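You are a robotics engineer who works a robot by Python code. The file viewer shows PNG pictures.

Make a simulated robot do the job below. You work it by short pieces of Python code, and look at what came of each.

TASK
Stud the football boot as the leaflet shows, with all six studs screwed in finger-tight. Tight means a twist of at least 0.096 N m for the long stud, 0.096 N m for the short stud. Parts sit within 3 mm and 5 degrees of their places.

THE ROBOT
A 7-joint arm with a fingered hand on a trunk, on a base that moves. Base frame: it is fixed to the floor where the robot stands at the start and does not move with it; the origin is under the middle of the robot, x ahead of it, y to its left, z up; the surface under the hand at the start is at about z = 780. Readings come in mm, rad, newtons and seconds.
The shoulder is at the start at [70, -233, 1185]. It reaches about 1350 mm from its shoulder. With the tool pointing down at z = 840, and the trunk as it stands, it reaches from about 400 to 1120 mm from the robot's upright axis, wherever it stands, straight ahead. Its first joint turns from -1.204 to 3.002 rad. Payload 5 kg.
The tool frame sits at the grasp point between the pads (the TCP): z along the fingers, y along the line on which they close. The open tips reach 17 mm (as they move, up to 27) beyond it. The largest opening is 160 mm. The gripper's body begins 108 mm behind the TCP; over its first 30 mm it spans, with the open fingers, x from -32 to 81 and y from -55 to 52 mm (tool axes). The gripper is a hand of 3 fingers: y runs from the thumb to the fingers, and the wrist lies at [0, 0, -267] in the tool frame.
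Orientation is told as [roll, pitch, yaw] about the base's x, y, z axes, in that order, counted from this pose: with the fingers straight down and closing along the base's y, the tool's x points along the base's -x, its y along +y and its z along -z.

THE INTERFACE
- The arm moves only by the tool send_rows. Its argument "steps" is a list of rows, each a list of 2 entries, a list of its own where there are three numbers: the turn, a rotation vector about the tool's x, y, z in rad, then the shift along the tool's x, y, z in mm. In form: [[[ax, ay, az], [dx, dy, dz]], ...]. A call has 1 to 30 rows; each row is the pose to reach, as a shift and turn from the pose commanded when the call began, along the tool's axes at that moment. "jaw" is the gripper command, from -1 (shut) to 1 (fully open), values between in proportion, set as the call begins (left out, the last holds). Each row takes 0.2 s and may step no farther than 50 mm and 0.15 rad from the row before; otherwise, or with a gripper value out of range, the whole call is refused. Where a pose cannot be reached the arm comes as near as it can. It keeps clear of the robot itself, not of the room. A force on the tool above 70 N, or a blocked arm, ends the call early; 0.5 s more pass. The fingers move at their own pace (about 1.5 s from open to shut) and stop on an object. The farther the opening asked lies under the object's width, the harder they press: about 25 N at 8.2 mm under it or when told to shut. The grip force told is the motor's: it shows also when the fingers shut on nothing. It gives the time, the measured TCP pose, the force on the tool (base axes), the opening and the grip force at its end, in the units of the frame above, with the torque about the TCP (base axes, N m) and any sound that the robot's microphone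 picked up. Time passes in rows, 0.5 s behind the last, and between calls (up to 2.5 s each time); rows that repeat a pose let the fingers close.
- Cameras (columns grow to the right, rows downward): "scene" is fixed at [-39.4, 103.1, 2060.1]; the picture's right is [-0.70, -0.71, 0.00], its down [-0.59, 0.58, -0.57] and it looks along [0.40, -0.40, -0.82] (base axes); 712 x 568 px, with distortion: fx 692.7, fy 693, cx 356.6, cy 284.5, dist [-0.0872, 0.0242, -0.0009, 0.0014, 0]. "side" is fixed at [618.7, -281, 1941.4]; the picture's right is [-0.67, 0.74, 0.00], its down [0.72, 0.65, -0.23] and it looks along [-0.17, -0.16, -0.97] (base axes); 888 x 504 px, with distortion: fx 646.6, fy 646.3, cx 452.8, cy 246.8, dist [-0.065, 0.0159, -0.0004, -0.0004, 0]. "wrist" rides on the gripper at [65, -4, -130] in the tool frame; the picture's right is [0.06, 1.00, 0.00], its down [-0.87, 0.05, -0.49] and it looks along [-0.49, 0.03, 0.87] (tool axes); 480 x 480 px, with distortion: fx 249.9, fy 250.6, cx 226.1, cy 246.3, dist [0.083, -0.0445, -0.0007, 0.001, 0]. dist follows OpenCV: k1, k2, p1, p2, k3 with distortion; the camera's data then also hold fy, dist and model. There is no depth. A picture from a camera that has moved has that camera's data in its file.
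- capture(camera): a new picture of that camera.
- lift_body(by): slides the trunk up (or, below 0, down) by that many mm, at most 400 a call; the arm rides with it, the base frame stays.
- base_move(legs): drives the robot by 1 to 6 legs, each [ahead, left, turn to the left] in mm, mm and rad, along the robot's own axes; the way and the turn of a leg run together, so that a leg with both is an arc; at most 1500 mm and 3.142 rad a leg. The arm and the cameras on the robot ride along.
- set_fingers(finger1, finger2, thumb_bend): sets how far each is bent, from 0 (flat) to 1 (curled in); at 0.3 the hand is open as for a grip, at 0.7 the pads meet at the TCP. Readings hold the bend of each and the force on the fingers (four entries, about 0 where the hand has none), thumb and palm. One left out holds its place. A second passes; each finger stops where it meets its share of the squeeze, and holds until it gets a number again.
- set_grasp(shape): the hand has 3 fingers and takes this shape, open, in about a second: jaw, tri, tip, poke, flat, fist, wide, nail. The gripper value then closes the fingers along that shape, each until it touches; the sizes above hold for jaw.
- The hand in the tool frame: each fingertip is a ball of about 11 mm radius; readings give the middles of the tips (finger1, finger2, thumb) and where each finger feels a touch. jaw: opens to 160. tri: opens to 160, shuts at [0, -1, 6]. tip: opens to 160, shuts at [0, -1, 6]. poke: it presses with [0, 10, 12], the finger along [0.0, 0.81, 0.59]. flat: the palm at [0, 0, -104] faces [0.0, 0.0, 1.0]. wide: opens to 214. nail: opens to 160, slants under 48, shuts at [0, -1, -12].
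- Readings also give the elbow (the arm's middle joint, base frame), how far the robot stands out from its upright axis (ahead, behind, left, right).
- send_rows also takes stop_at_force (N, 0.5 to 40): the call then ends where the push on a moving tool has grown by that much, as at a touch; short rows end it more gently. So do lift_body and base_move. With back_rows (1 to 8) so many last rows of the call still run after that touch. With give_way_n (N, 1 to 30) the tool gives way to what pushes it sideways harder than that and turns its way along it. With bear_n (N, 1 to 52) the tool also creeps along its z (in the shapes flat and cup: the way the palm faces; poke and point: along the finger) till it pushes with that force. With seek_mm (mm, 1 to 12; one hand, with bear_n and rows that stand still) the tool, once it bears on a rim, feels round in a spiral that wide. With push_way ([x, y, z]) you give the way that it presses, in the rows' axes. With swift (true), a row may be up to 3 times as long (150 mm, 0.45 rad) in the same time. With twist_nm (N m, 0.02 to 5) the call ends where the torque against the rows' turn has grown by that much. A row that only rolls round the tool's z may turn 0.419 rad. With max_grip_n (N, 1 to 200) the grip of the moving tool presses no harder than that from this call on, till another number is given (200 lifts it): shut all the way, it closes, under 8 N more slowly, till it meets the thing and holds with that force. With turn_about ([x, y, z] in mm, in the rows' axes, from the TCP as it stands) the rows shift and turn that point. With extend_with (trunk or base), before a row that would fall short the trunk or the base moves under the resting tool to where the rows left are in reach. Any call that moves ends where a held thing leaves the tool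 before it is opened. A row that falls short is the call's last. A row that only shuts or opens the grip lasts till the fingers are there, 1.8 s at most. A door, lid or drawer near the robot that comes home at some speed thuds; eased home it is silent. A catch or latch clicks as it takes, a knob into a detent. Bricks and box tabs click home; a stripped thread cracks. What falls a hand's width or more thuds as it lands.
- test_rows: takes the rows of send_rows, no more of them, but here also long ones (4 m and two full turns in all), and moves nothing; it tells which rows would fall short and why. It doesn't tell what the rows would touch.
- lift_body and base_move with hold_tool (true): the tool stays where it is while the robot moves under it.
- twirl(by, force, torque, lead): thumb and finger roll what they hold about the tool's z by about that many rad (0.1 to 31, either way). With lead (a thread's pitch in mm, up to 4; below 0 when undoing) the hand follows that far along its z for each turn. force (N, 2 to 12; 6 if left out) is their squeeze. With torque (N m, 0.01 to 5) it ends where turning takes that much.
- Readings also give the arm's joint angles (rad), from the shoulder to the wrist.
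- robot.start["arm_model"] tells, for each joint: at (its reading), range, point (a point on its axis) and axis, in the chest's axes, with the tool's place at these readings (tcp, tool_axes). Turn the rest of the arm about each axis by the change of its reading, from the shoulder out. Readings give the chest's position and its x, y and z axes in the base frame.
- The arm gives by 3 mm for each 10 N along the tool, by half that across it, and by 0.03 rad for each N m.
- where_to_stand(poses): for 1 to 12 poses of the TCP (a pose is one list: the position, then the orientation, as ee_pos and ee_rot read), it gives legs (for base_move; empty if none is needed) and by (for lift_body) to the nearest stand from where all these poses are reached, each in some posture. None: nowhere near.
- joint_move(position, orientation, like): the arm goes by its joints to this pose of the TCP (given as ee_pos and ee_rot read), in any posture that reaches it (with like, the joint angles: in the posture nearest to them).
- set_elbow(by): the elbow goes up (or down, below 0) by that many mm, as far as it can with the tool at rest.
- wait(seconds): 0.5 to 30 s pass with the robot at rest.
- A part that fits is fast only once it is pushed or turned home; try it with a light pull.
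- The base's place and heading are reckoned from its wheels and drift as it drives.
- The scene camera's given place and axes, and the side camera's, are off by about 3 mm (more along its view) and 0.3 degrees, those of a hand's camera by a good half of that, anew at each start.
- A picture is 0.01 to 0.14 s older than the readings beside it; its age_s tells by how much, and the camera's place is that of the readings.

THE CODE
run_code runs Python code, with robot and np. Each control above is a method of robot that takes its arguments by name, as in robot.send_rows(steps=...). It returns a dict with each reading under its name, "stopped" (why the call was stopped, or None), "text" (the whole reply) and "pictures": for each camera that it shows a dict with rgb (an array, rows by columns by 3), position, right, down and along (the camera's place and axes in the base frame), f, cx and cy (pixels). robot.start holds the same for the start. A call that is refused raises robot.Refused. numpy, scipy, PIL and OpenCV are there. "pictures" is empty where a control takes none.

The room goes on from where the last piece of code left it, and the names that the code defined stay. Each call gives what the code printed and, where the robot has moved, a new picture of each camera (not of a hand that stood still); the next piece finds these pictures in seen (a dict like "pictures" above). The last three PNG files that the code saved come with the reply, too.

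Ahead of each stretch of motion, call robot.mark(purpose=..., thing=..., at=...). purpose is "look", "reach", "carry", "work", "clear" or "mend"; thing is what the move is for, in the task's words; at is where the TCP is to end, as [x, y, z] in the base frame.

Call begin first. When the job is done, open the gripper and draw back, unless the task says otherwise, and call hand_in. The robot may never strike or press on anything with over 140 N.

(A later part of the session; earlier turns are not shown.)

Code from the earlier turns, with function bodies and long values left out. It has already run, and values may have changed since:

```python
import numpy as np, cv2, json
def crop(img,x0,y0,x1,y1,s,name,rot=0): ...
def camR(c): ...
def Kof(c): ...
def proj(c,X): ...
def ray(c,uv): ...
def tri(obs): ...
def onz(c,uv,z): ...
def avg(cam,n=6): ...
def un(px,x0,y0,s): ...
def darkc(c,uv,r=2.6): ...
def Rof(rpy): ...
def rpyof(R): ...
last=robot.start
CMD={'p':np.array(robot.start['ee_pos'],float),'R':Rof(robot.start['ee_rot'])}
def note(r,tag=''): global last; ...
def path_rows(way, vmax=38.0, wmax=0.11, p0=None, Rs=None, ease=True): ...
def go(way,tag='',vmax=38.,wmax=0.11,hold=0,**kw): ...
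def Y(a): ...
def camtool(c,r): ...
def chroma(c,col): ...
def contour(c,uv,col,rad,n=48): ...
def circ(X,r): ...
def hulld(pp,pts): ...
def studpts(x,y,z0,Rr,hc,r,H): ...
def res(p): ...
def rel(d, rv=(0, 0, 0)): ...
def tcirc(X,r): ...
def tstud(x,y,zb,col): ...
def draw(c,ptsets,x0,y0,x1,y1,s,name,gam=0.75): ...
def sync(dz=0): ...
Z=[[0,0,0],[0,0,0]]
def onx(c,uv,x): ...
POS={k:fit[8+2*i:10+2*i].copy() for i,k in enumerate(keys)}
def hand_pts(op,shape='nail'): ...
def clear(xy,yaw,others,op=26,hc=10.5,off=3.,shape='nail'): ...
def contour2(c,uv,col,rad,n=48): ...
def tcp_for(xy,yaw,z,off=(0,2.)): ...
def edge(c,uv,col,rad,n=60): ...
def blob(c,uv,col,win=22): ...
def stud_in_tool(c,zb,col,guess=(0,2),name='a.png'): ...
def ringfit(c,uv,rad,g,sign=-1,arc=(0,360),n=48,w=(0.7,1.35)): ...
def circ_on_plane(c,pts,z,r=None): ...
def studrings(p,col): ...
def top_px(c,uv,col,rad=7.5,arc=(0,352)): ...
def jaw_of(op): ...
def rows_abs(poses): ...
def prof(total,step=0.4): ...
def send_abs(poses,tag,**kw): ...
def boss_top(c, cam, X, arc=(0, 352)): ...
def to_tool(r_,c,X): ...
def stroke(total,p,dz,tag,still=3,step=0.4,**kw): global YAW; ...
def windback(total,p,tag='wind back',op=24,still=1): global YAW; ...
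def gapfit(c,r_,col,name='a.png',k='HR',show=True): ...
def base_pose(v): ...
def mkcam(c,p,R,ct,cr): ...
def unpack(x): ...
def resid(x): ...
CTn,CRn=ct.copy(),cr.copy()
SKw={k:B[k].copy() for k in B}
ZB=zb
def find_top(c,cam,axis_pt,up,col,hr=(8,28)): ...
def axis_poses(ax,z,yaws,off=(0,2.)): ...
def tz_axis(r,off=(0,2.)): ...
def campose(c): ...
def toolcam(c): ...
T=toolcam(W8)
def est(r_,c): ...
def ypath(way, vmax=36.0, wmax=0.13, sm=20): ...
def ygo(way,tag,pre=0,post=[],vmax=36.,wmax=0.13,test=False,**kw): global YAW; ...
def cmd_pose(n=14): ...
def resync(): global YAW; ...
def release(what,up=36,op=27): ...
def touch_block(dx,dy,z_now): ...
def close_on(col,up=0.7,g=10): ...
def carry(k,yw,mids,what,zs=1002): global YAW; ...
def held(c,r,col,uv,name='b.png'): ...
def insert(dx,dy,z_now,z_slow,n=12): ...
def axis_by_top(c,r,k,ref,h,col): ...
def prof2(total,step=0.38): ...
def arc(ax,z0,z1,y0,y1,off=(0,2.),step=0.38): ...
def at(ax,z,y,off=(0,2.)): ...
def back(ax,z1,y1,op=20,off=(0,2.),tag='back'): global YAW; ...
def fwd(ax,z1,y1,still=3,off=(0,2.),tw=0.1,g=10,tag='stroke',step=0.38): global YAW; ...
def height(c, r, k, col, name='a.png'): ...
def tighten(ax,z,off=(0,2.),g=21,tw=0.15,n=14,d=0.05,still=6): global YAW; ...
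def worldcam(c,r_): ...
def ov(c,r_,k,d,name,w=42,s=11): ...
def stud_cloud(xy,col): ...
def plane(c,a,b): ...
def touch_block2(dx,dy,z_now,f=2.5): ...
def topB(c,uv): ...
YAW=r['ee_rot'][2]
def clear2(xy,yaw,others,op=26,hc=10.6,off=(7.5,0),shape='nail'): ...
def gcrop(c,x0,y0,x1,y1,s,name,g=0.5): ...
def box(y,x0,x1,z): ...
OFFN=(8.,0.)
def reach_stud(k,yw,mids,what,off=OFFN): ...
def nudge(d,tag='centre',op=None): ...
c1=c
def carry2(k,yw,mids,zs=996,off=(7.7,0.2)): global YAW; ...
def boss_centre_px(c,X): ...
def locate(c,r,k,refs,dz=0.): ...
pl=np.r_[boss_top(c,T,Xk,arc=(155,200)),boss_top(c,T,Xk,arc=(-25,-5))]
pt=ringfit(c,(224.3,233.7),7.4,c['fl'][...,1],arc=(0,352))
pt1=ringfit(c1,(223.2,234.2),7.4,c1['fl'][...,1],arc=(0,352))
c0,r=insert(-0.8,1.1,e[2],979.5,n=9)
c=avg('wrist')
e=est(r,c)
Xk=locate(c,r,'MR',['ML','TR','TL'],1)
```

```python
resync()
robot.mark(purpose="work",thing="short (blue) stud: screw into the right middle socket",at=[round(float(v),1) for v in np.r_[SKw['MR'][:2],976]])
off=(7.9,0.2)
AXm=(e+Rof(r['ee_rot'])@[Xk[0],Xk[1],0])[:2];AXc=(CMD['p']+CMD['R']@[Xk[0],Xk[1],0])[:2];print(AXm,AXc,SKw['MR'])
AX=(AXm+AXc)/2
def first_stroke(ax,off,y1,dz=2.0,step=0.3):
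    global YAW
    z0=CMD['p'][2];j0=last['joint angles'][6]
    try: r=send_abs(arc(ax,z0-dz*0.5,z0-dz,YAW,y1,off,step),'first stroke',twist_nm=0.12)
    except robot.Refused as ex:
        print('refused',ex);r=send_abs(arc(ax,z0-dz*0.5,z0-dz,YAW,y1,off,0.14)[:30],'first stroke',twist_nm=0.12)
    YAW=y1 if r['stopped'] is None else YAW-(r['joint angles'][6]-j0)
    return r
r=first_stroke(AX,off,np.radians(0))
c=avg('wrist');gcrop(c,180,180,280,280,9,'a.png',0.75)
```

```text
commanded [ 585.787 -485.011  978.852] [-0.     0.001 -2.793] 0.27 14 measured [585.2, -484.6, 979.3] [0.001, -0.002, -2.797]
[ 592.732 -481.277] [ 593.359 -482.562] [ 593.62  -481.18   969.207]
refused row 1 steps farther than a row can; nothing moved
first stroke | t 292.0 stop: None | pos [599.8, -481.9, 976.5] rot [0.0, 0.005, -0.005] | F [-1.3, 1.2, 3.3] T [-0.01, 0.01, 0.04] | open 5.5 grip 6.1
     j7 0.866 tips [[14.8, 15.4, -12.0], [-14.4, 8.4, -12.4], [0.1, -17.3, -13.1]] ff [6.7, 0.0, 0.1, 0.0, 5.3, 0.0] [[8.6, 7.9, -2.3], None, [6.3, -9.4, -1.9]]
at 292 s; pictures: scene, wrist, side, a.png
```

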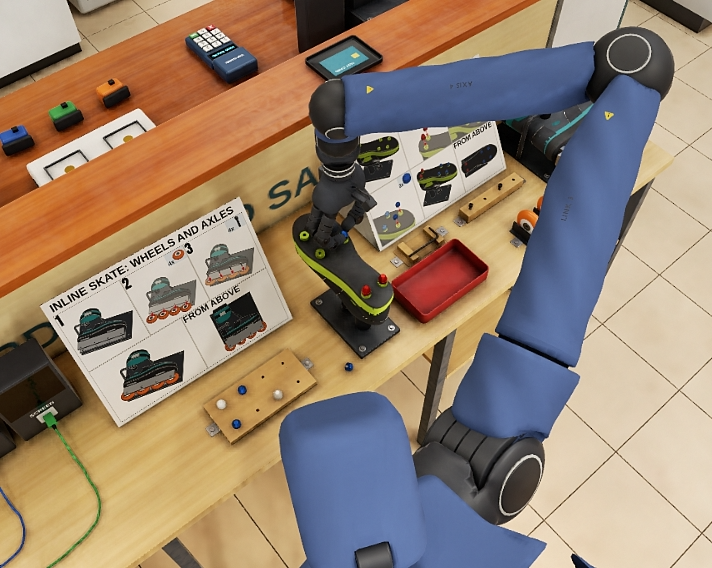

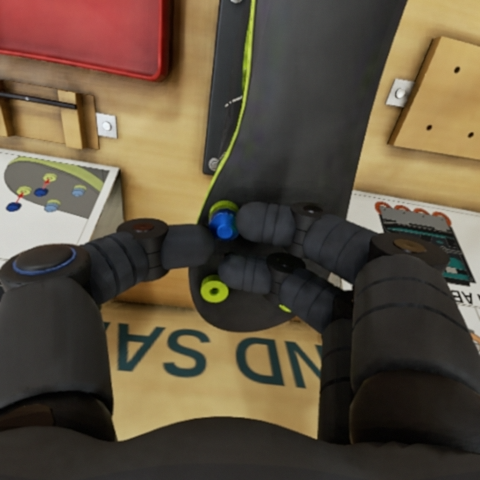

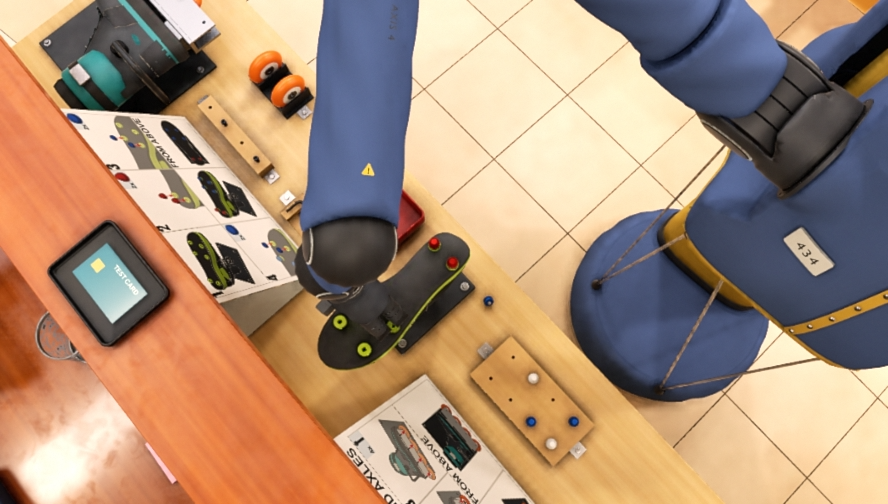

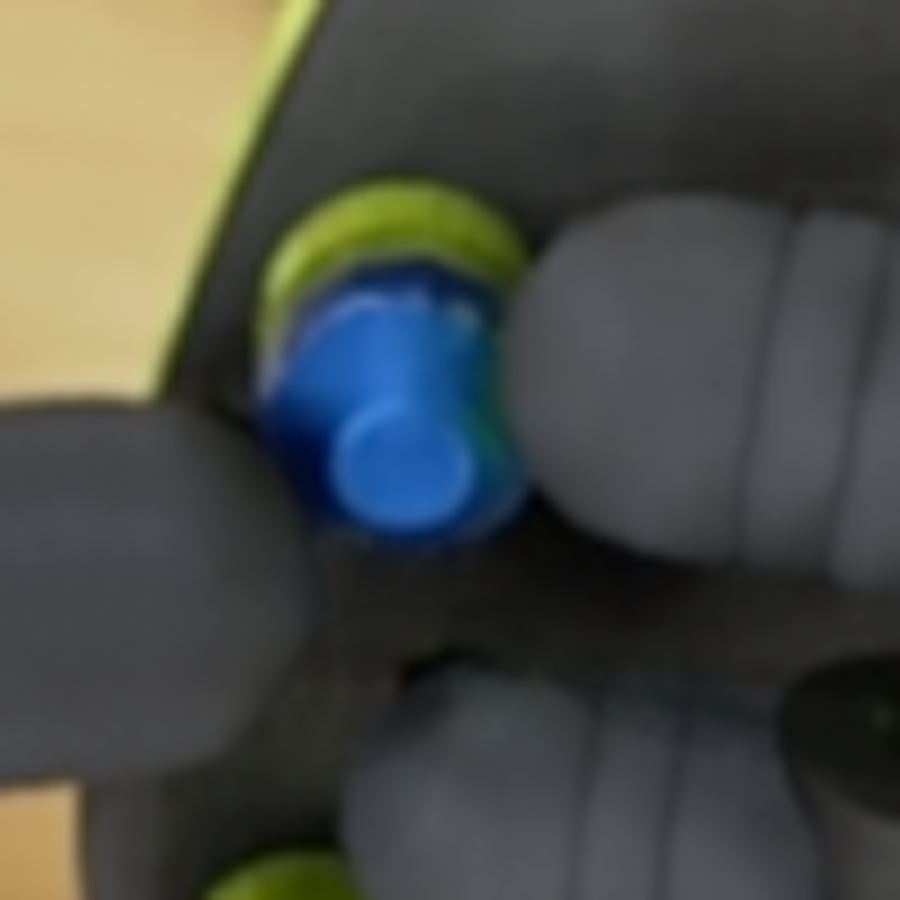

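```python
OT=(0,2.3)
def to_tip(ax,ytop,z=988.):
    global YAW
    p=CMD['p'].copy();q=at(ax,1006,YAW,OT)[0]
    r=send_abs([(p,Y(YAW)),(p+[0,0,4],Y(YAW)),(p+[0,0,15],Y(YAW)),((p+q)/2*[1,1,0]+[0,0,1000],Y(YAW)),(q,Y(YAW))],'rise',jaw=jaw_of(40))
    r=note(robot.set_grasp(shape='tip'),'tip')
    poses=arc(ax,1006,1003,YAW,ytop,OT)+[at(ax,zz,ytop,OT) for zz in (997,991,z)]
    r=send_abs(poses,'wind back',jaw=jaw_of(23));YAW=ytop;return r
r=to_tip(AX,np.radians(206))
c=avg('wrist');e=est(r,c);print(e)
Xk=locate(c,r,'MR',['ML','TR','TL'],1);print(Xk);print(height(c,r,'MR','B'))
```

```text
rise | t 294.3 stop: None | pos [593.5, -482.8, 1005.6] rot [0.001, -0.001, 0.0] | F [0.8, -0.5, 0.5] T [-0.02, -0.01, -0.01] | open 39.2 grip 0.1
     j7 0.85 tips [[15.0, 29.7, -10.4], [-14.7, 29.4, -12.4], [0.5, -32.2, -13.5]] ff [0.0, 0.1, 0.0, 0.0, 0.0, 0.1] None 
tip | t 295.2 stop: None | pos [593.4, -482.9, 1005.5] rot [0.001, 0.001, 0.0] | F [-0.3, 0.6, 0.0] T [0.01, -0.01, -0.05] | open 159.1 grip 0.1
wind back | t 298.3 stop: None | pos [591.2, -478.9, 988.3] rot [-0.004, -0.006, -2.686] | F [-0.3, 0.3, -0.4] T [0.02, 0.0, 0.0] | open 23.1 grip 0.2
     j7 -2.688 tips [[15.0, 22.5, 6.0], [-15.3, 22.0, 6.2], [-0.1, -23.1, 4.5]] ff [0.0, 0.0, 0.0, 0.1, 0.0, 0.1] None 
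[ 590.746 -478.391  988.244]
   ML [-0.93 -0.47] 9.51 0.03
   TR [-0.78 -1.06] 9.54 0.05
   TL [-1.14 -0.75] 9.58 0.07
[ 0.512  3.08  18.013]
{'axis': array([ 0.85,  3.21, 19.01]), 'h': np.float64(16.89), 'ytop': np.float64(3.09), 'fit': np.float64(0.08)}
at 298 s; pictures: scene, wrist, side, a.png
```

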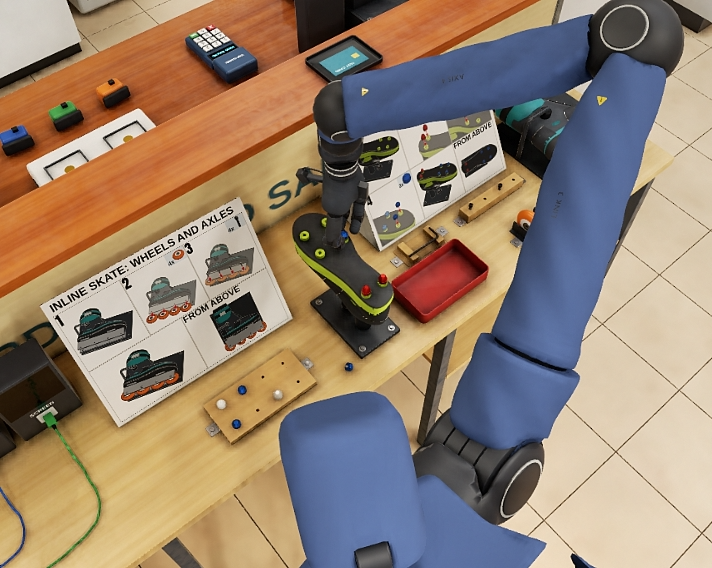

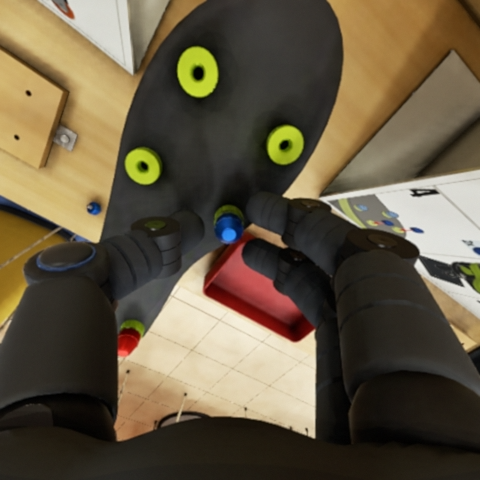

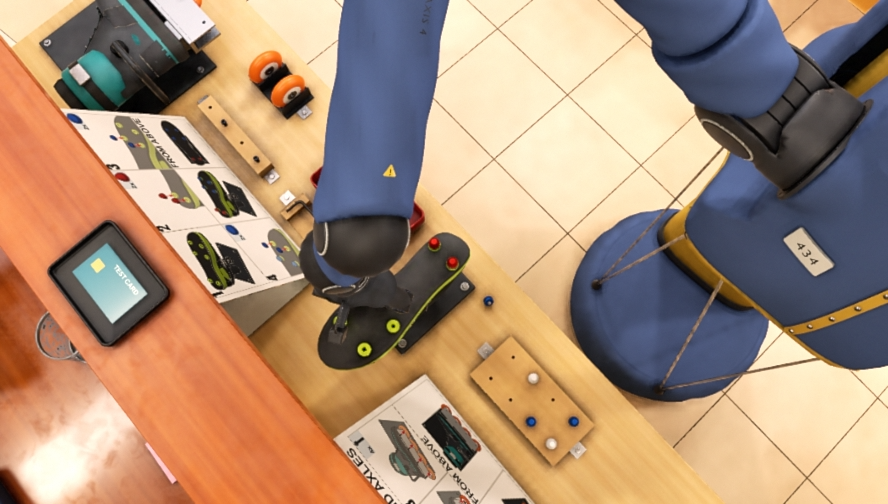

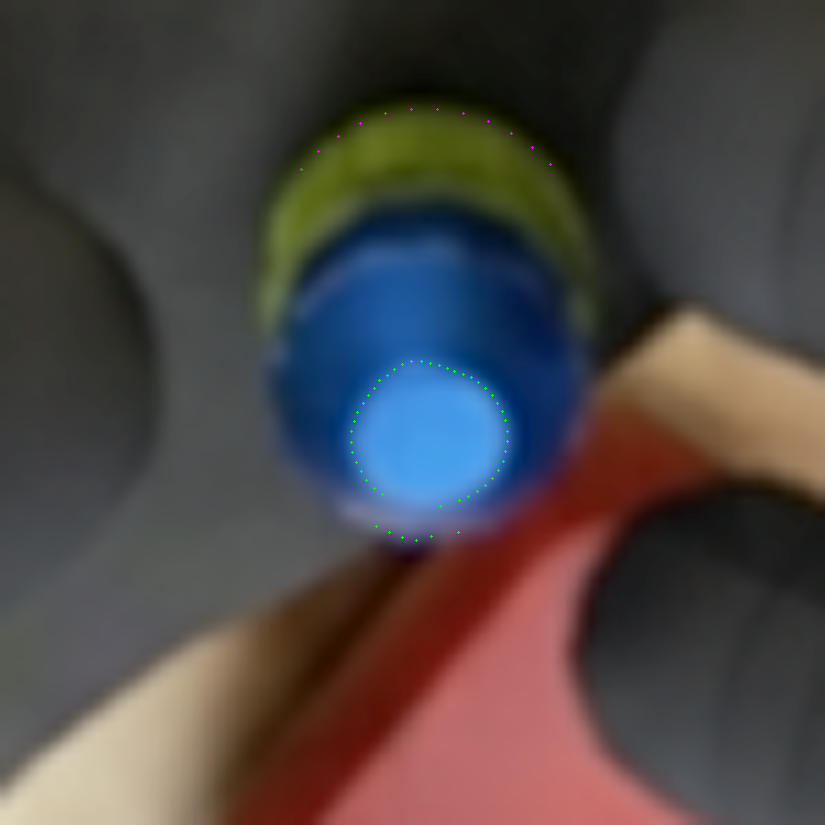

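```python
def top_px(c,uv,col,rad=7.5,arc=(0,352)):
    f=c['fl']; g=f[...,0] if col=='R' else f[...,1]
    return ringfit(c,uv,rad,g,arc=arc,w=(0.65,1.2))
print(height(c,r,'MR','B',None))
YT,YE=np.radians(206),np.radians(-112)
def run_down(k,ax,n,zmin=986.,tw=0.08,g=12):
    for i in range(n):
        r=fwd(ax,max(zmin,CMD['p'][2]-0.6),YE,off=OT,tw=tw,g=g)
        if r['stopped']: print(r['stopped'],np.degrees(YAW));return r,True
        if tz_axis(r,OT)>0.085: print('torque at the end',tz_axis(r,OT));return r,True
        r=back(ax,CMD['p'][2],YT,op=22,off=OT);c=avg('wrist',3);print(height(c,r,k,'B'))
    return r,False
r,seated=run_down('MR',AX,2)
```

```text
{'axis': array([ 0.85,  3.21, 19.01]), 'h': np.float64(16.7), 'ytop': np.float64(3.12), 'fit': np.float64(0.08)}
stroke | t 303.2 stop: None | pos [589.4, -481.4, 987.9] rot [-0.006, -0.002, -1.961] | F [-5.9, -2.0, -0.2] T [-0.01, 0.02, 0.0] | open 3.5 grip 12.1
     j7 2.819 tips [[14.9, 13.0, 6.5], [-14.9, 9.6, 5.2], [0.3, -13.8, 4.6]] ff [7.9, 5.8, 0.0, 0.0, 13.1, 0.0] [[9.2, 7.5, 6.5], [-6.8, 6.3, 4.7], [0.0, -4.9, 4.4]] 
back | t 308.9 stop: None | pos [591.6, -479.6, 987.7] rot [0.0, -0.001, -2.686] | F [-0.5, -0.1, 0.6] T [-0.02, 0.0, -0.03] | open 23.6 grip 0.1
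     j7 -2.679 tips [[14.9, 22.3, 6.7], [-15.8, 22.3, 5.9], [0.8, -24.5, 5.0]] ff [0.0, 0.0, 0.0, 0.0, 0.0, 0.0] None 
{'axis': array([ 0.15,  3.26, 19.12]), 'h': np.float64(16.02), 'ytop': np.float64(3.29), 'fit': np.float64(0.12)}
stroke | t 313.8 stop: None | pos [590.7, -481.9, 987.1] rot [-0.003, -0.001, -1.959] | F [-2.1, 0.4, 1.7] T [0.03, 0.02, 0.04] | open 4.6 grip 11.7
     j7 2.82 tips [[15.3, 11.3, 5.6], [-14.8, 8.2, 5.5], [-0.1, -14.7, 4.2]] ff [7.9, 6.7, 0.1, 0.0, 11.2, 0.0] [[7.5, 7.4, 5.6], [-7.9, 4.6, 5.8], [0.3, -6.5, 5.7]] 
back | t 318.7 stop: None | pos [591.5, -479.7, 986.2] rot [0.001, 0.0, -2.684] | F [-0.2, 0.8, -0.3] T [-0.04, 0.03, -0.03] | open 21.8 grip 0.1
     j7 -2.684 tips [[15.1, 21.4, 5.2], [-15.1, 22.3, 6.8], [0.7, -23.5, 5.4]] ff [0.0, 0.1, 0.0, 0.0, 0.1, 0.1] None 
{'axis': array([ 0.95,  2.37, 17.42]), 'h': np.float64(15.13), 'ytop': np.float64(2.35), 'fit': np.float64(0.1)}
at 319 s; pictures: scene, wrist, side, a.png
```

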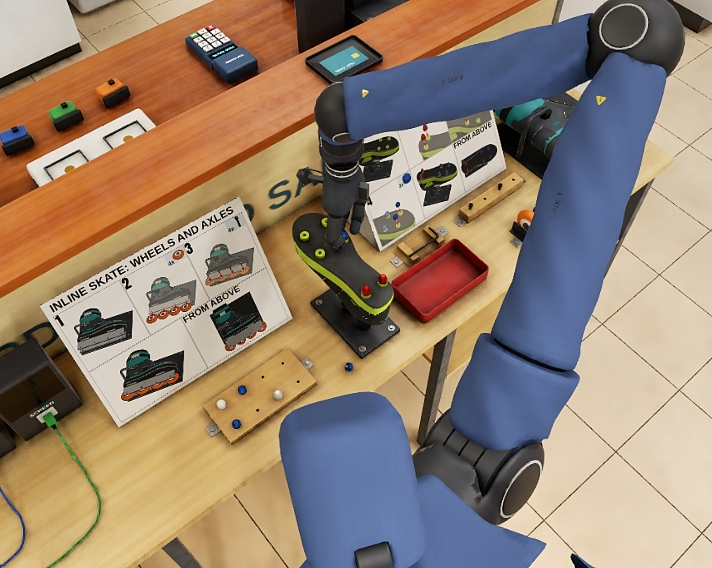

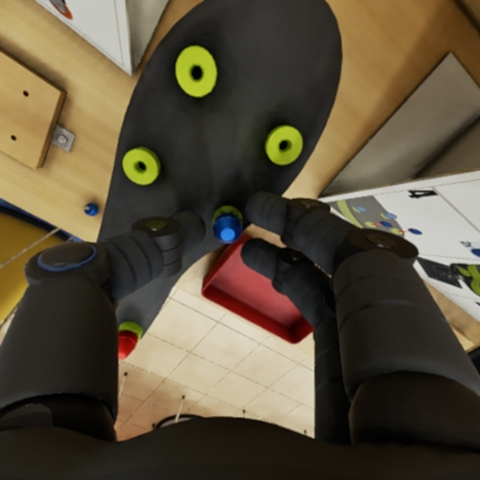

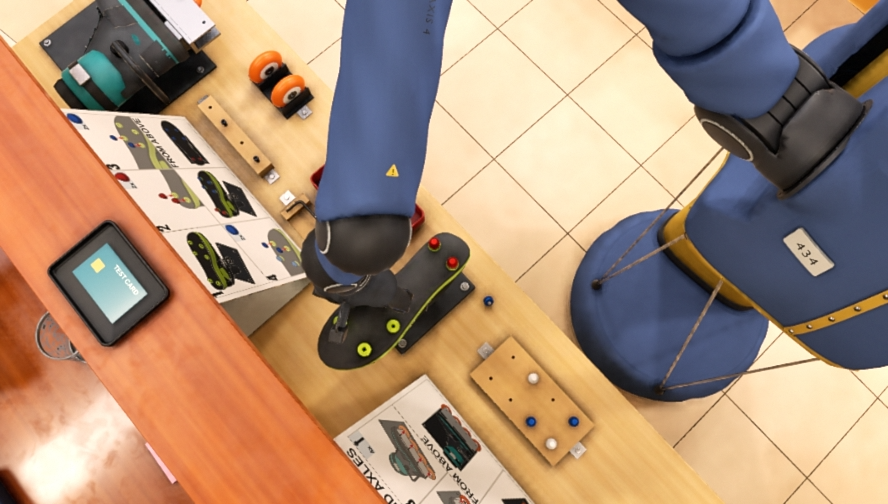

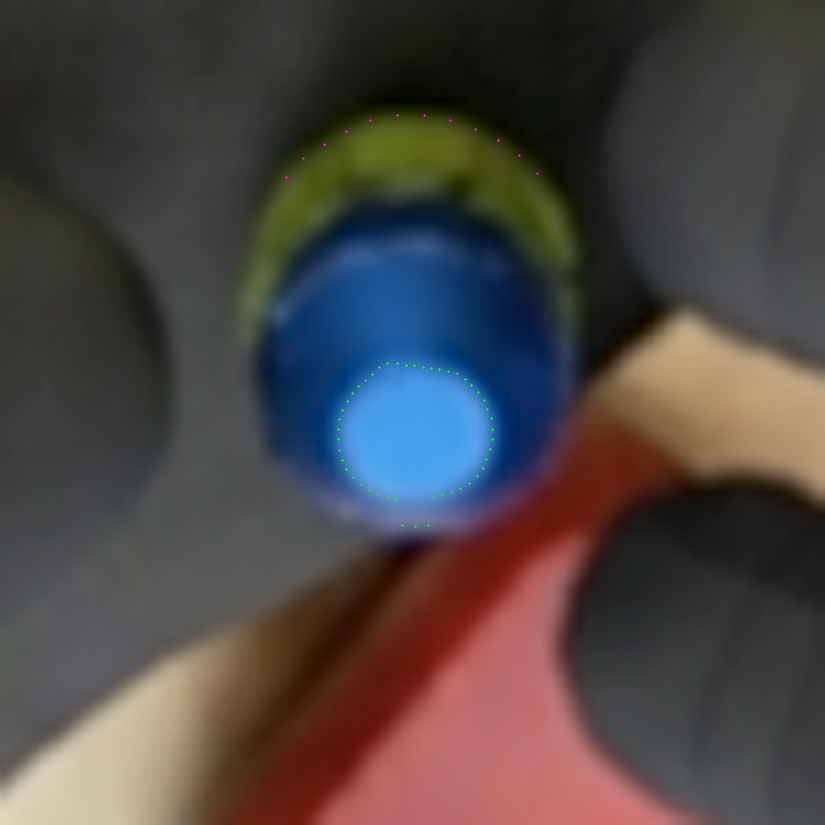

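```python
r,seated=run_down('MR',AX,4);print(seated)
```

```text
stroke | t 323.8 stop: None | pos [590.4, -481.0, 985.7] rot [-0.001, -0.006, -1.955] | F [-5.0, -2.4, -0.3] T [-0.03, 0.04, 0.02] | open 4.6 grip 11.9
     j7 2.817 tips [[14.8, 12.4, 5.6], [-14.4, 8.3, 5.9], [0.0, -14.7, 4.8]] ff [7.5, 5.9, 0.0, 0.1, 11.8, 0.0] [[9.6, 6.3, 6.2], [-7.3, 6.1, 6.5], [0.4, -5.8, 5.0]] 
back | t 329.5 stop: None | pos [593.0, -481.1, 984.4] rot [0.0, -0.002, -2.687] | F [0.9, 0.2, 0.0] T [-0.03, 0.01, -0.02] | open 21.9 grip 0.1
     j7 -2.672 tips [[14.8, 22.3, 6.1], [-15.2, 21.9, 6.3], [0.5, -23.1, 4.8]] ff [0.0, 0.0, 0.0, 0.1, 0.1, 0.1] None 
{'axis': array([ 1.4 ,  2.86, 16.15]), 'h': np.float64(14.42), 'ytop': np.float64(2.87), 'fit': np.float64(0.09)}
stroke | t 334.9 stop: stopped in row 19: the torque grew by the amount asked; the commanded pose is now the measured one | pos [589.7, -481.5, 984.8] rot [-0.007, -0.002, -1.95] | F [-2.6, 1.1, 1.1] T [-0.01, -0.01, 0.09] | open 3.9 grip 11.8
     j7 2.815 tips [[14.8, 9.7, 5.6], [-15.4, 10.1, 6.1], [-0.1, -15.4, 5.5]] ff [13.8, 8.0, 0.0, 0.1, 12.2, 0.0] [[8.2, 8.2, 6.5], [-7.5, 7.6, 6.7], [-0.1, -5.6, 4.6]] 
stopped in row 19: the torque grew by the amount asked; the commanded pose is now the measured one -108.38194218828271
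True
at 335 s; pictures: scene, wrist, side, a.png
```

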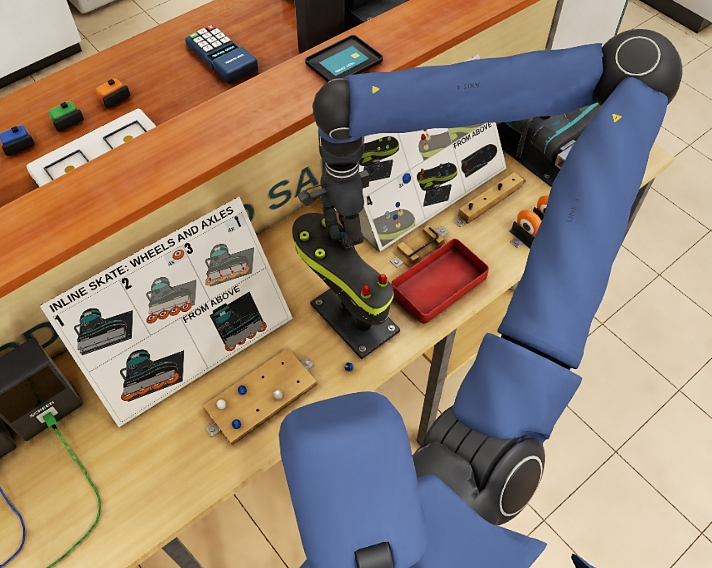

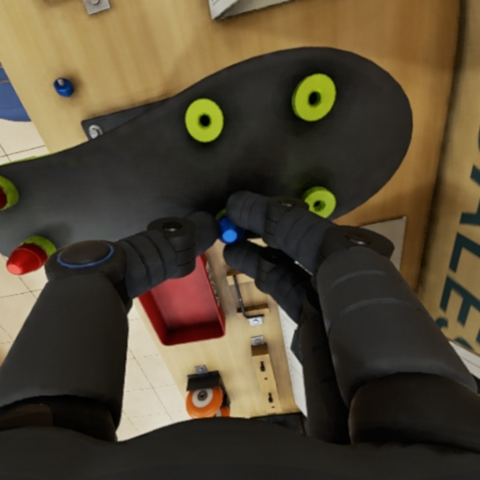

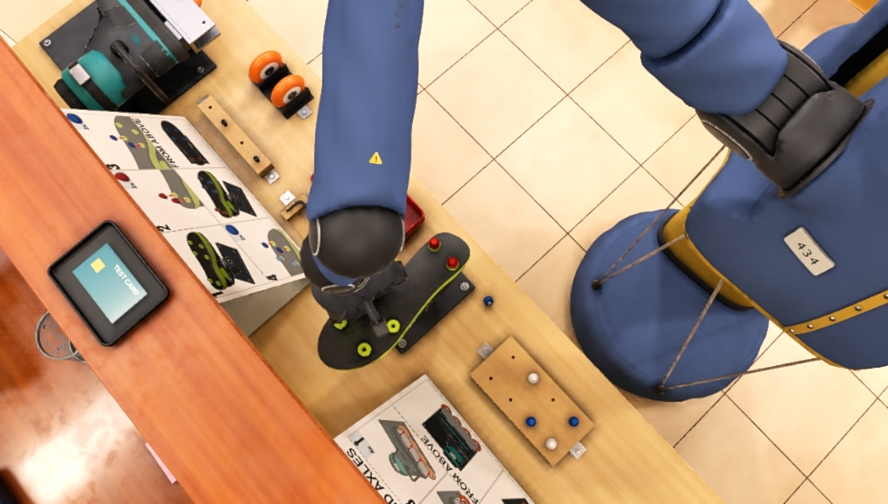

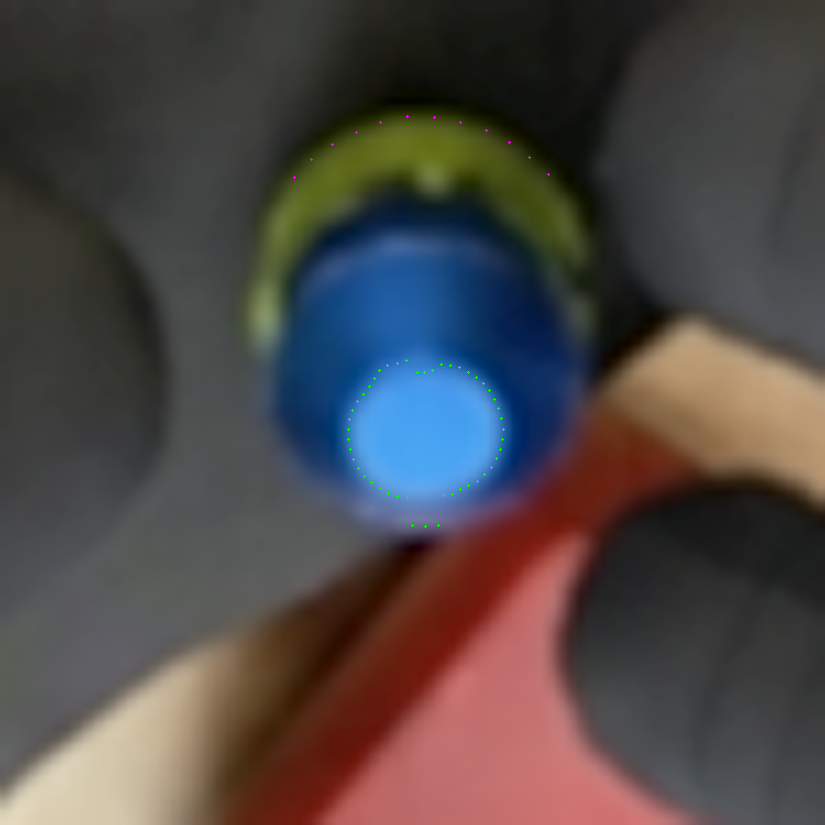

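```python
resync()
r=back(AX,986.3,np.radians(-50),op=22,off=OT);c=avg('wrist');print(height(c,r,'MR','B'))
r=tighten(AX,986.3,off=OT,g=20,tw=0.15,n=16)
```

```text
commanded [ 590.29  -481.109  985.186] [-0.005 -0.001 -1.949] 0.26 14 measured [589.7, -481.5, 984.8] [-0.007, -0.002, -1.95]
back | t 336.4 stop: None | pos [592.0, -483.8, 985.4] rot [-0.003, 0.002, -0.873] | F [-0.8, -0.9, -0.4] T [0.03, -0.02, -0.01] | open 22.1 grip 0.0
     j7 1.74 tips [[14.8, 22.0, 6.0], [-15.2, 21.2, 6.1], [-0.7, -22.5, 4.5]] ff [0.0, 0.1, 0.0, 0.0, 0.0, 0.1] None 
{'axis': array([-0.69,  3.06, 16.89]), 'h': np.float64(13.51), 'ytop': np.float64(2.98), 'fit': np.float64(0.06)}
firm grip | t 338.5 stop: None | pos [590.2, -484.0, 984.7] rot [-0.004, 0.002, -0.876] | F [-3.0, -2.0, -0.4] T [-0.03, 0.03, -0.01] | open 3.7 grip 19.6
     j7 1.745 tips [[14.8, 8.6, 4.9], [-15.4, 11.1, 5.9], [-0.5, -14.3, 4.8]] ff [8.9, 10.4, 0.1, 0.0, 19.6, 0.0] [[6.9, 8.3, 5.0], [-7.6, 9.9, 5.8], [0.1, -4.9, 4.8]] 
tighten | t 340.2 stop: stopped in row 5: the torque grew by the amount asked; the commanded pose is now the measured one | pos [590.1, -482.6, 986.1] rot [-0.004, 0.005, -1.081] | F [-3.1, 0.4, 0.5] T [-0.02, 0.01, 0.12] | open 3.1 grip 19.8
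     j7 1.948 tips [[15.4, 7.2, 5.0], [-15.4, 11.1, 5.9], [0.8, -12.9, 4.9]] ff [19.2, 11.2, 0.0, 0.0, 18.6, 0.1] [[7.6, 7.3, 5.2], [-8.6, 8.1, 6.3], [0.0, -5.8, 5.0]] 
   torque before -0.011 after 0.116 turned 0.203 stopped in row 5: the torque grew by the amount asked; the commanded pose is now the measured one
at 340 s; pictures: scene, wrist, side, a.png
```

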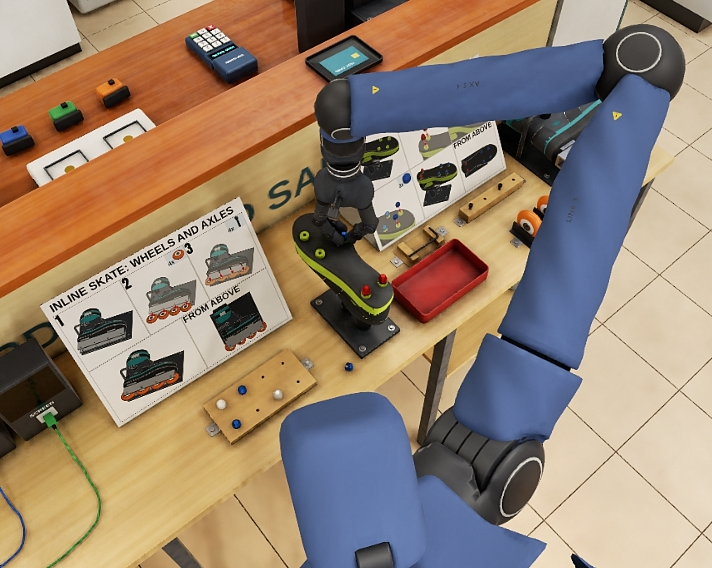

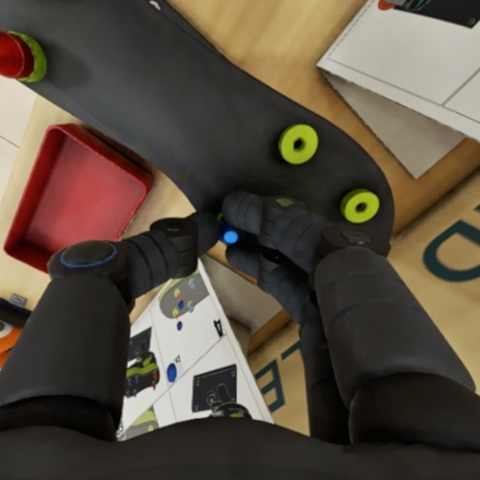

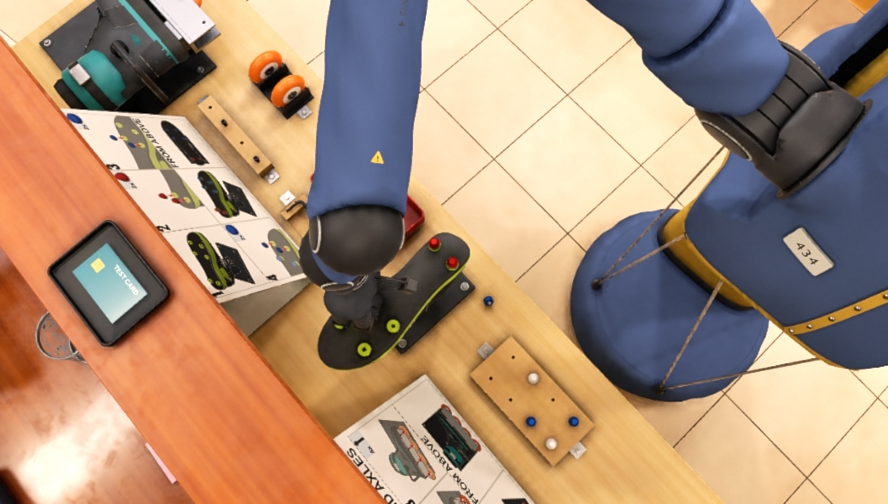

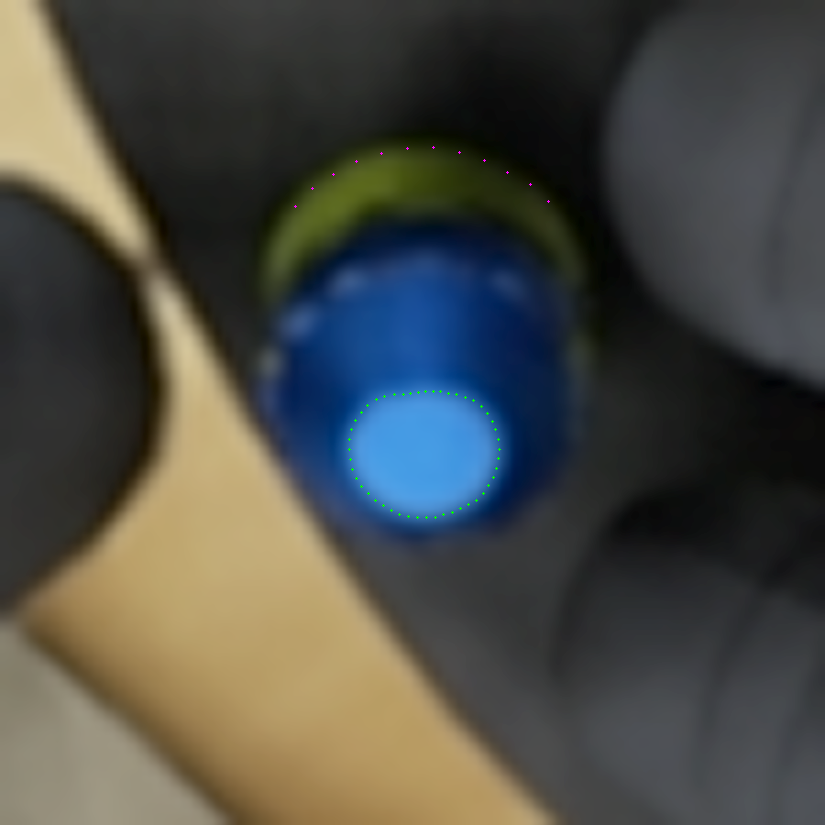

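```python
resync()
release("short (blue) stud in the right middle socket",up=34,op=40)
xy=POS['B3'];yw=np.radians(100)
robot.mark(purpose="reach",thing="short (blue) stud for the left middle socket",at=[round(float(v),1) for v in tcp_for(xy,yw,794.3,OFFN)])
r=note(robot.set_grasp(shape='nail'),'nail')
def reach_stud(k,yw,mids,off=OFFN,zend=795.8):
    xy=POS[k]
    way=mids+[(tcp_for(xy,yw,835,off),yw),(tcp_for(xy,yw,806,off),yw)]
    post=[(tcp_for(xy,yw,z,off),Y(yw)) for z in (799.5,zend+0.5,zend)]
    poses=ypath(way,wmax=0.14)+post;t=robot.test_rows(steps=rows_abs(poses))['text'];assert 'every row is in reach' in t,t
    r=ygo(way,'to '+k,post=post,wmax=0.14,jaw=jaw_of(23))
    c=avg('wrist');e=est(r,c);s_=stud_in_tool(c,e[2]-ZB,k[0],guess=off);print(e,CMD['p'],s_);return r,c,e,s_[0]
r,c,e,so=reach_stud('B3',yw,[([568,-330,1018],0.1),([552,-185,915],1.2)])
```

```text
commanded [ 589.885 -482.947  985.392] [-0.003  0.001 -1.085] 0.28 14 measured [590.1, -482.6, 986.1] [-0.004, 0.005, -1.081]
release | t 341.6 stop: None | pos [589.6, -482.4, 1021.2] rot [-0.002, 0.001, -1.086] | F [0.7, 0.0, -0.5] T [0.02, 0.02, 0.0] | open 40.2 grip 0.0
     j7 1.936 tips [[15.0, 31.5, 5.5], [-14.1, 31.5, 6.3], [-0.5, -32.1, 4.7]] ff [0.1, 0.0, 0.0, 0.0, 0.0, 0.1] None 
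nail | t 342.5 stop: None | pos [589.5, -482.5, 1020.7] rot [-0.004, 0.003, -1.086] | F [0.6, -0.3, 0.6] T [-0.04, -0.04, 0.01] | open 159.4 grip 0.1
to B3 | t 347.8 stop: None | pos [555.5, -151.5, 795.7] rot [0.004, -0.003, 1.744] | F [-0.9, 1.1, 0.5] T [-0.03, -0.02, 0.01] | open 22.7 grip 0.0
     j7 -0.131 tips [[14.6, 21.6, -12.3], [-14.8, 22.0, -11.6], [-0.7, -23.1, -13.6]] ff [0.1, 0.1, 0.0, 0.0, 0.0, 0.1] None 
[ 556.122 -150.529  795.56 ] [ 555.202 -150.698  795.8  ] (array([ 9.858,  0.514, -1.229]), np.float64(0.5264256975617007))
at 348 s; pictures: scene, wrist, side, a.png
```

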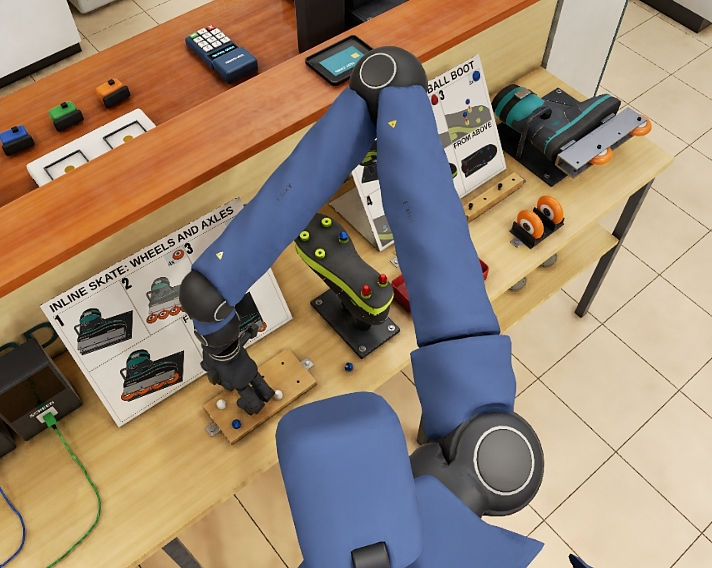

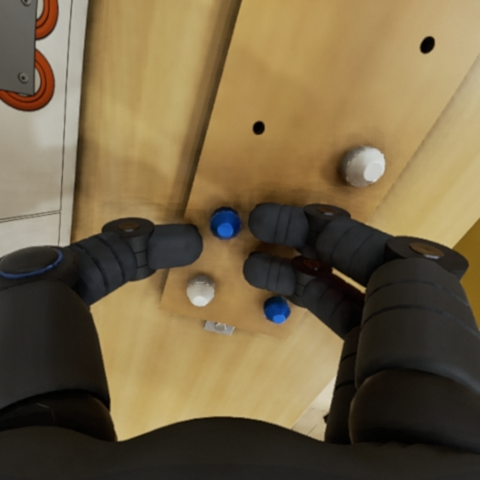

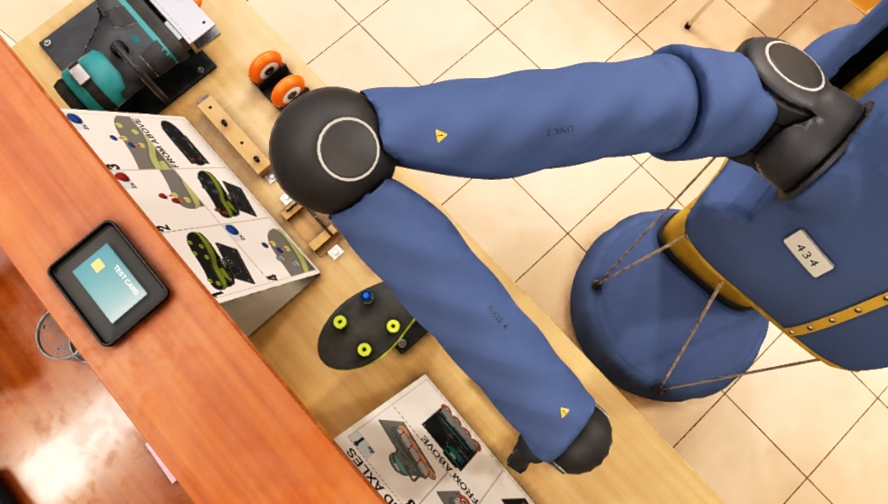

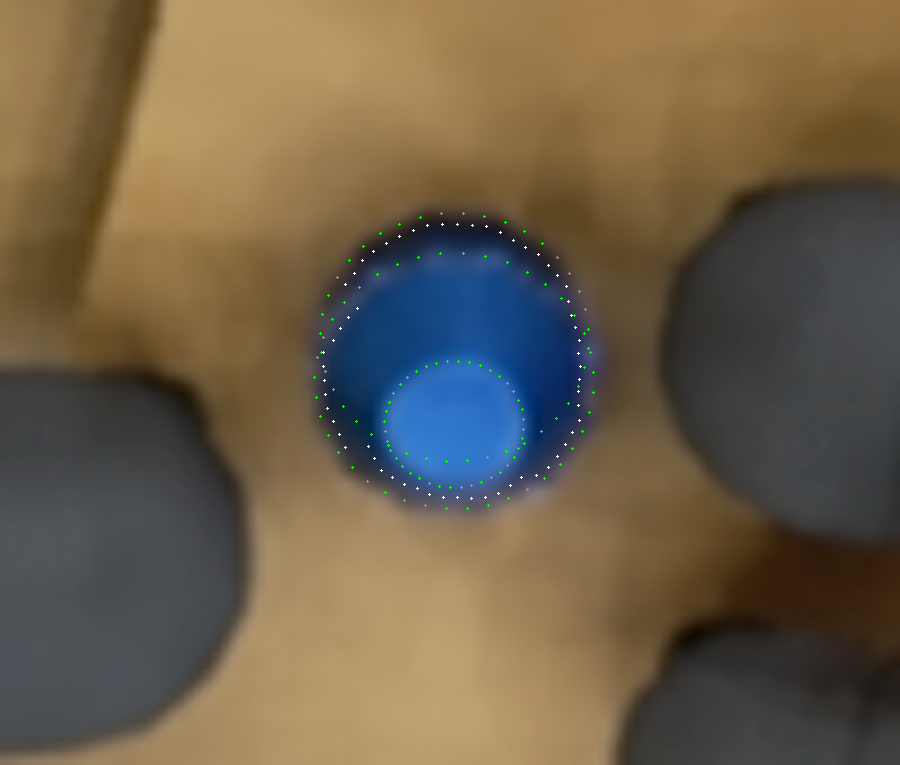

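```python
r=nudge([1.3,0.4,1.3],op=19)
c=avg('wrist');e=est(r,c);s_=stud_in_tool(c,e[2]-ZB,'B',guess=OFFN);print(e,CMD['p'],s_,r['finger forces'])
def pinch():
    c1=avg('wrist',3)
    r=note(robot.send_rows(steps=[Z]*6,jaw=-1,max_grip_n=6),'close');print(r['fingertips'],r['finger forces'],r.get('touch'))
    c2=avg('wrist',3);print([topB(c,(223.5,234)) for c in (c1,c2)]);gcrop(c2,180,185,280,285,9,'b.png',0.7);return r,c2
if 6.9<s_[0][0]<8.4 and abs(s_[0][1])<1.3 and 793.3<e[2]<795.3: r,c2=pinch()
```

```text
centre | t 348.7 stop: None | pos [555.4, -151.5, 794.3] rot [0.004, -0.003, 1.744] | F [0.4, 0.1, 0.2] T [0.0, 0.0, 0.01] | open 19.9 grip 0.1
[ 555.686 -150.687  794.79 ] [ 555.033 -152.048  794.5  ] (array([ 8.919, -0.165, -1.159]), np.float64(0.622737684905906)) [0.0, 0.1, 0.0, 0.0, 0.1, 0.1]
at 349 s; pictures: scene, wrist, side, a.png
```

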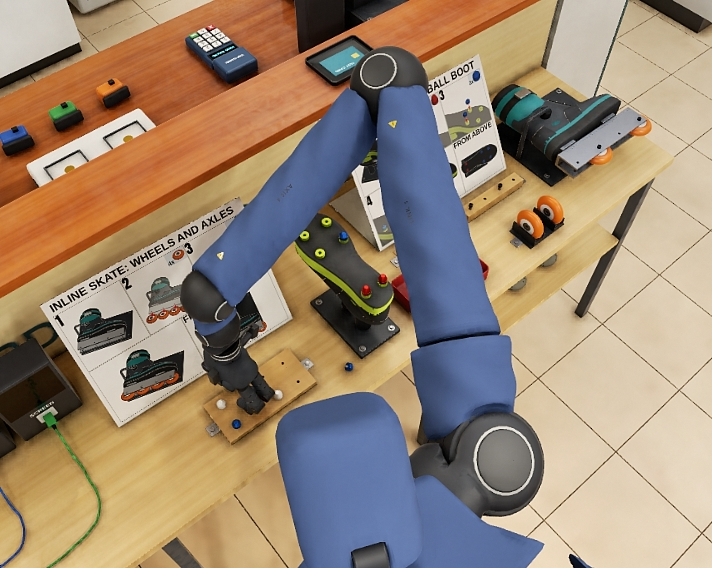

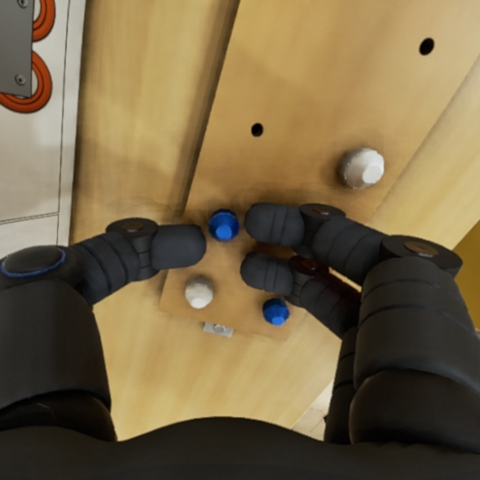

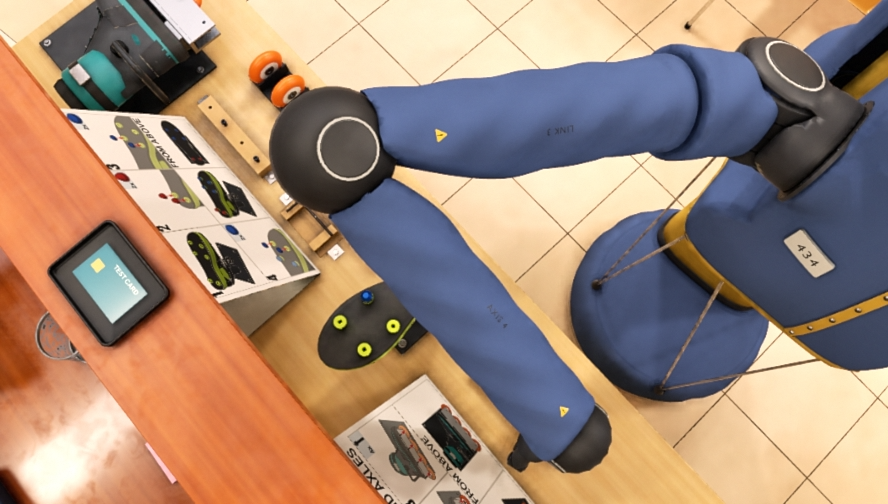

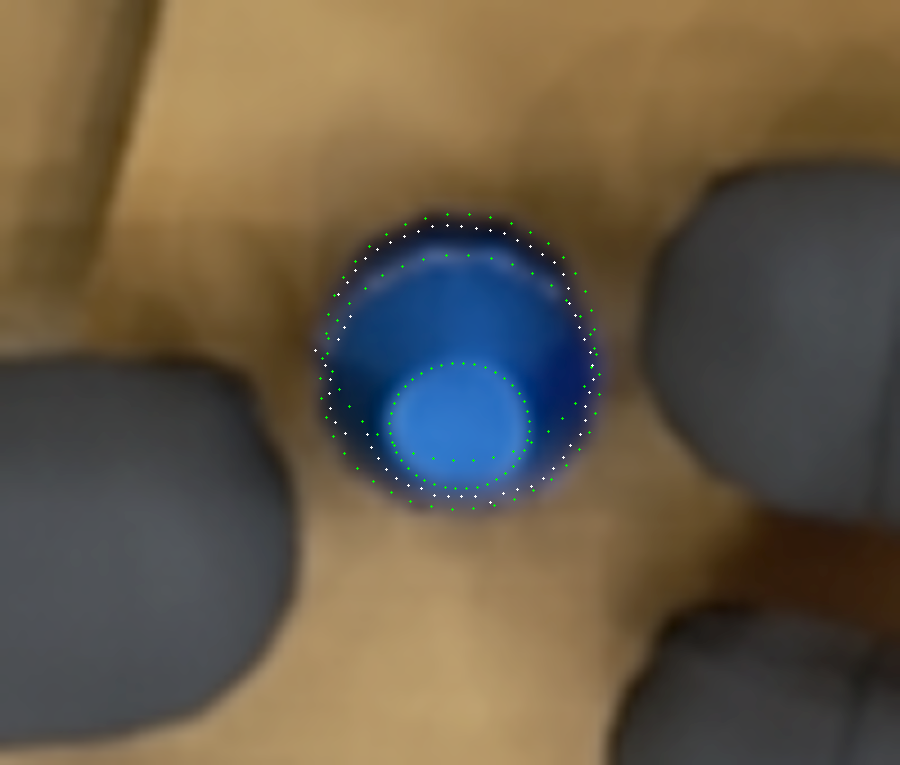

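```python
r=nudge([1.0,0.,0.2])
c=avg('wrist');e=est(r,c);s_=stud_in_tool(c,e[2]-ZB,'B',guess=OFFN);print(e,CMD['p'],s_,r['finger forces'])
if 6.6<s_[0][0]<8.5 and abs(s_[0][1])<1.5 and 793.3<e[2]<795.5: r,c2=pinch()
```

```text
centre | t 349.3 stop: None | pos [556.0, -153.1, 793.8] rot [0.004, -0.003, 1.744] | F [0.1, 0.1, 0.2] T [0.02, 0.0, 0.01] | open 19.6 grip 0.1
[ 556.252 -151.992  794.423] [ 555.207 -153.032  794.3  ] (array([ 7.001, -0.208, -1.097]), np.float64(0.5897300896396227)) [0.1, 0.0, 0.0, 0.0, 0.1, 0.1]
close | t 351.2 stop: None | pos [556.3, -152.9, 794.3] rot [0.004, -0.001, 1.744] | F [1.0, 0.2, 1.7] T [-0.03, 0.0, 0.05] | open 4.7 grip 5.7
[[15.0, 16.6, -11.4], [-15.6, 7.4, -13.2], [0.7, -16.3, -13.1]] [4.3, 0.1, 0.0, 0.0, 5.3, 0.0] [[9.0, 8.5, -2.0], None, [5.1, -8.8, -4.7]]
[array([223.36, 234.91]), array([225.12, 234.55])]
at 351 s; pictures: scene, wrist, side, a.png, b.png
```

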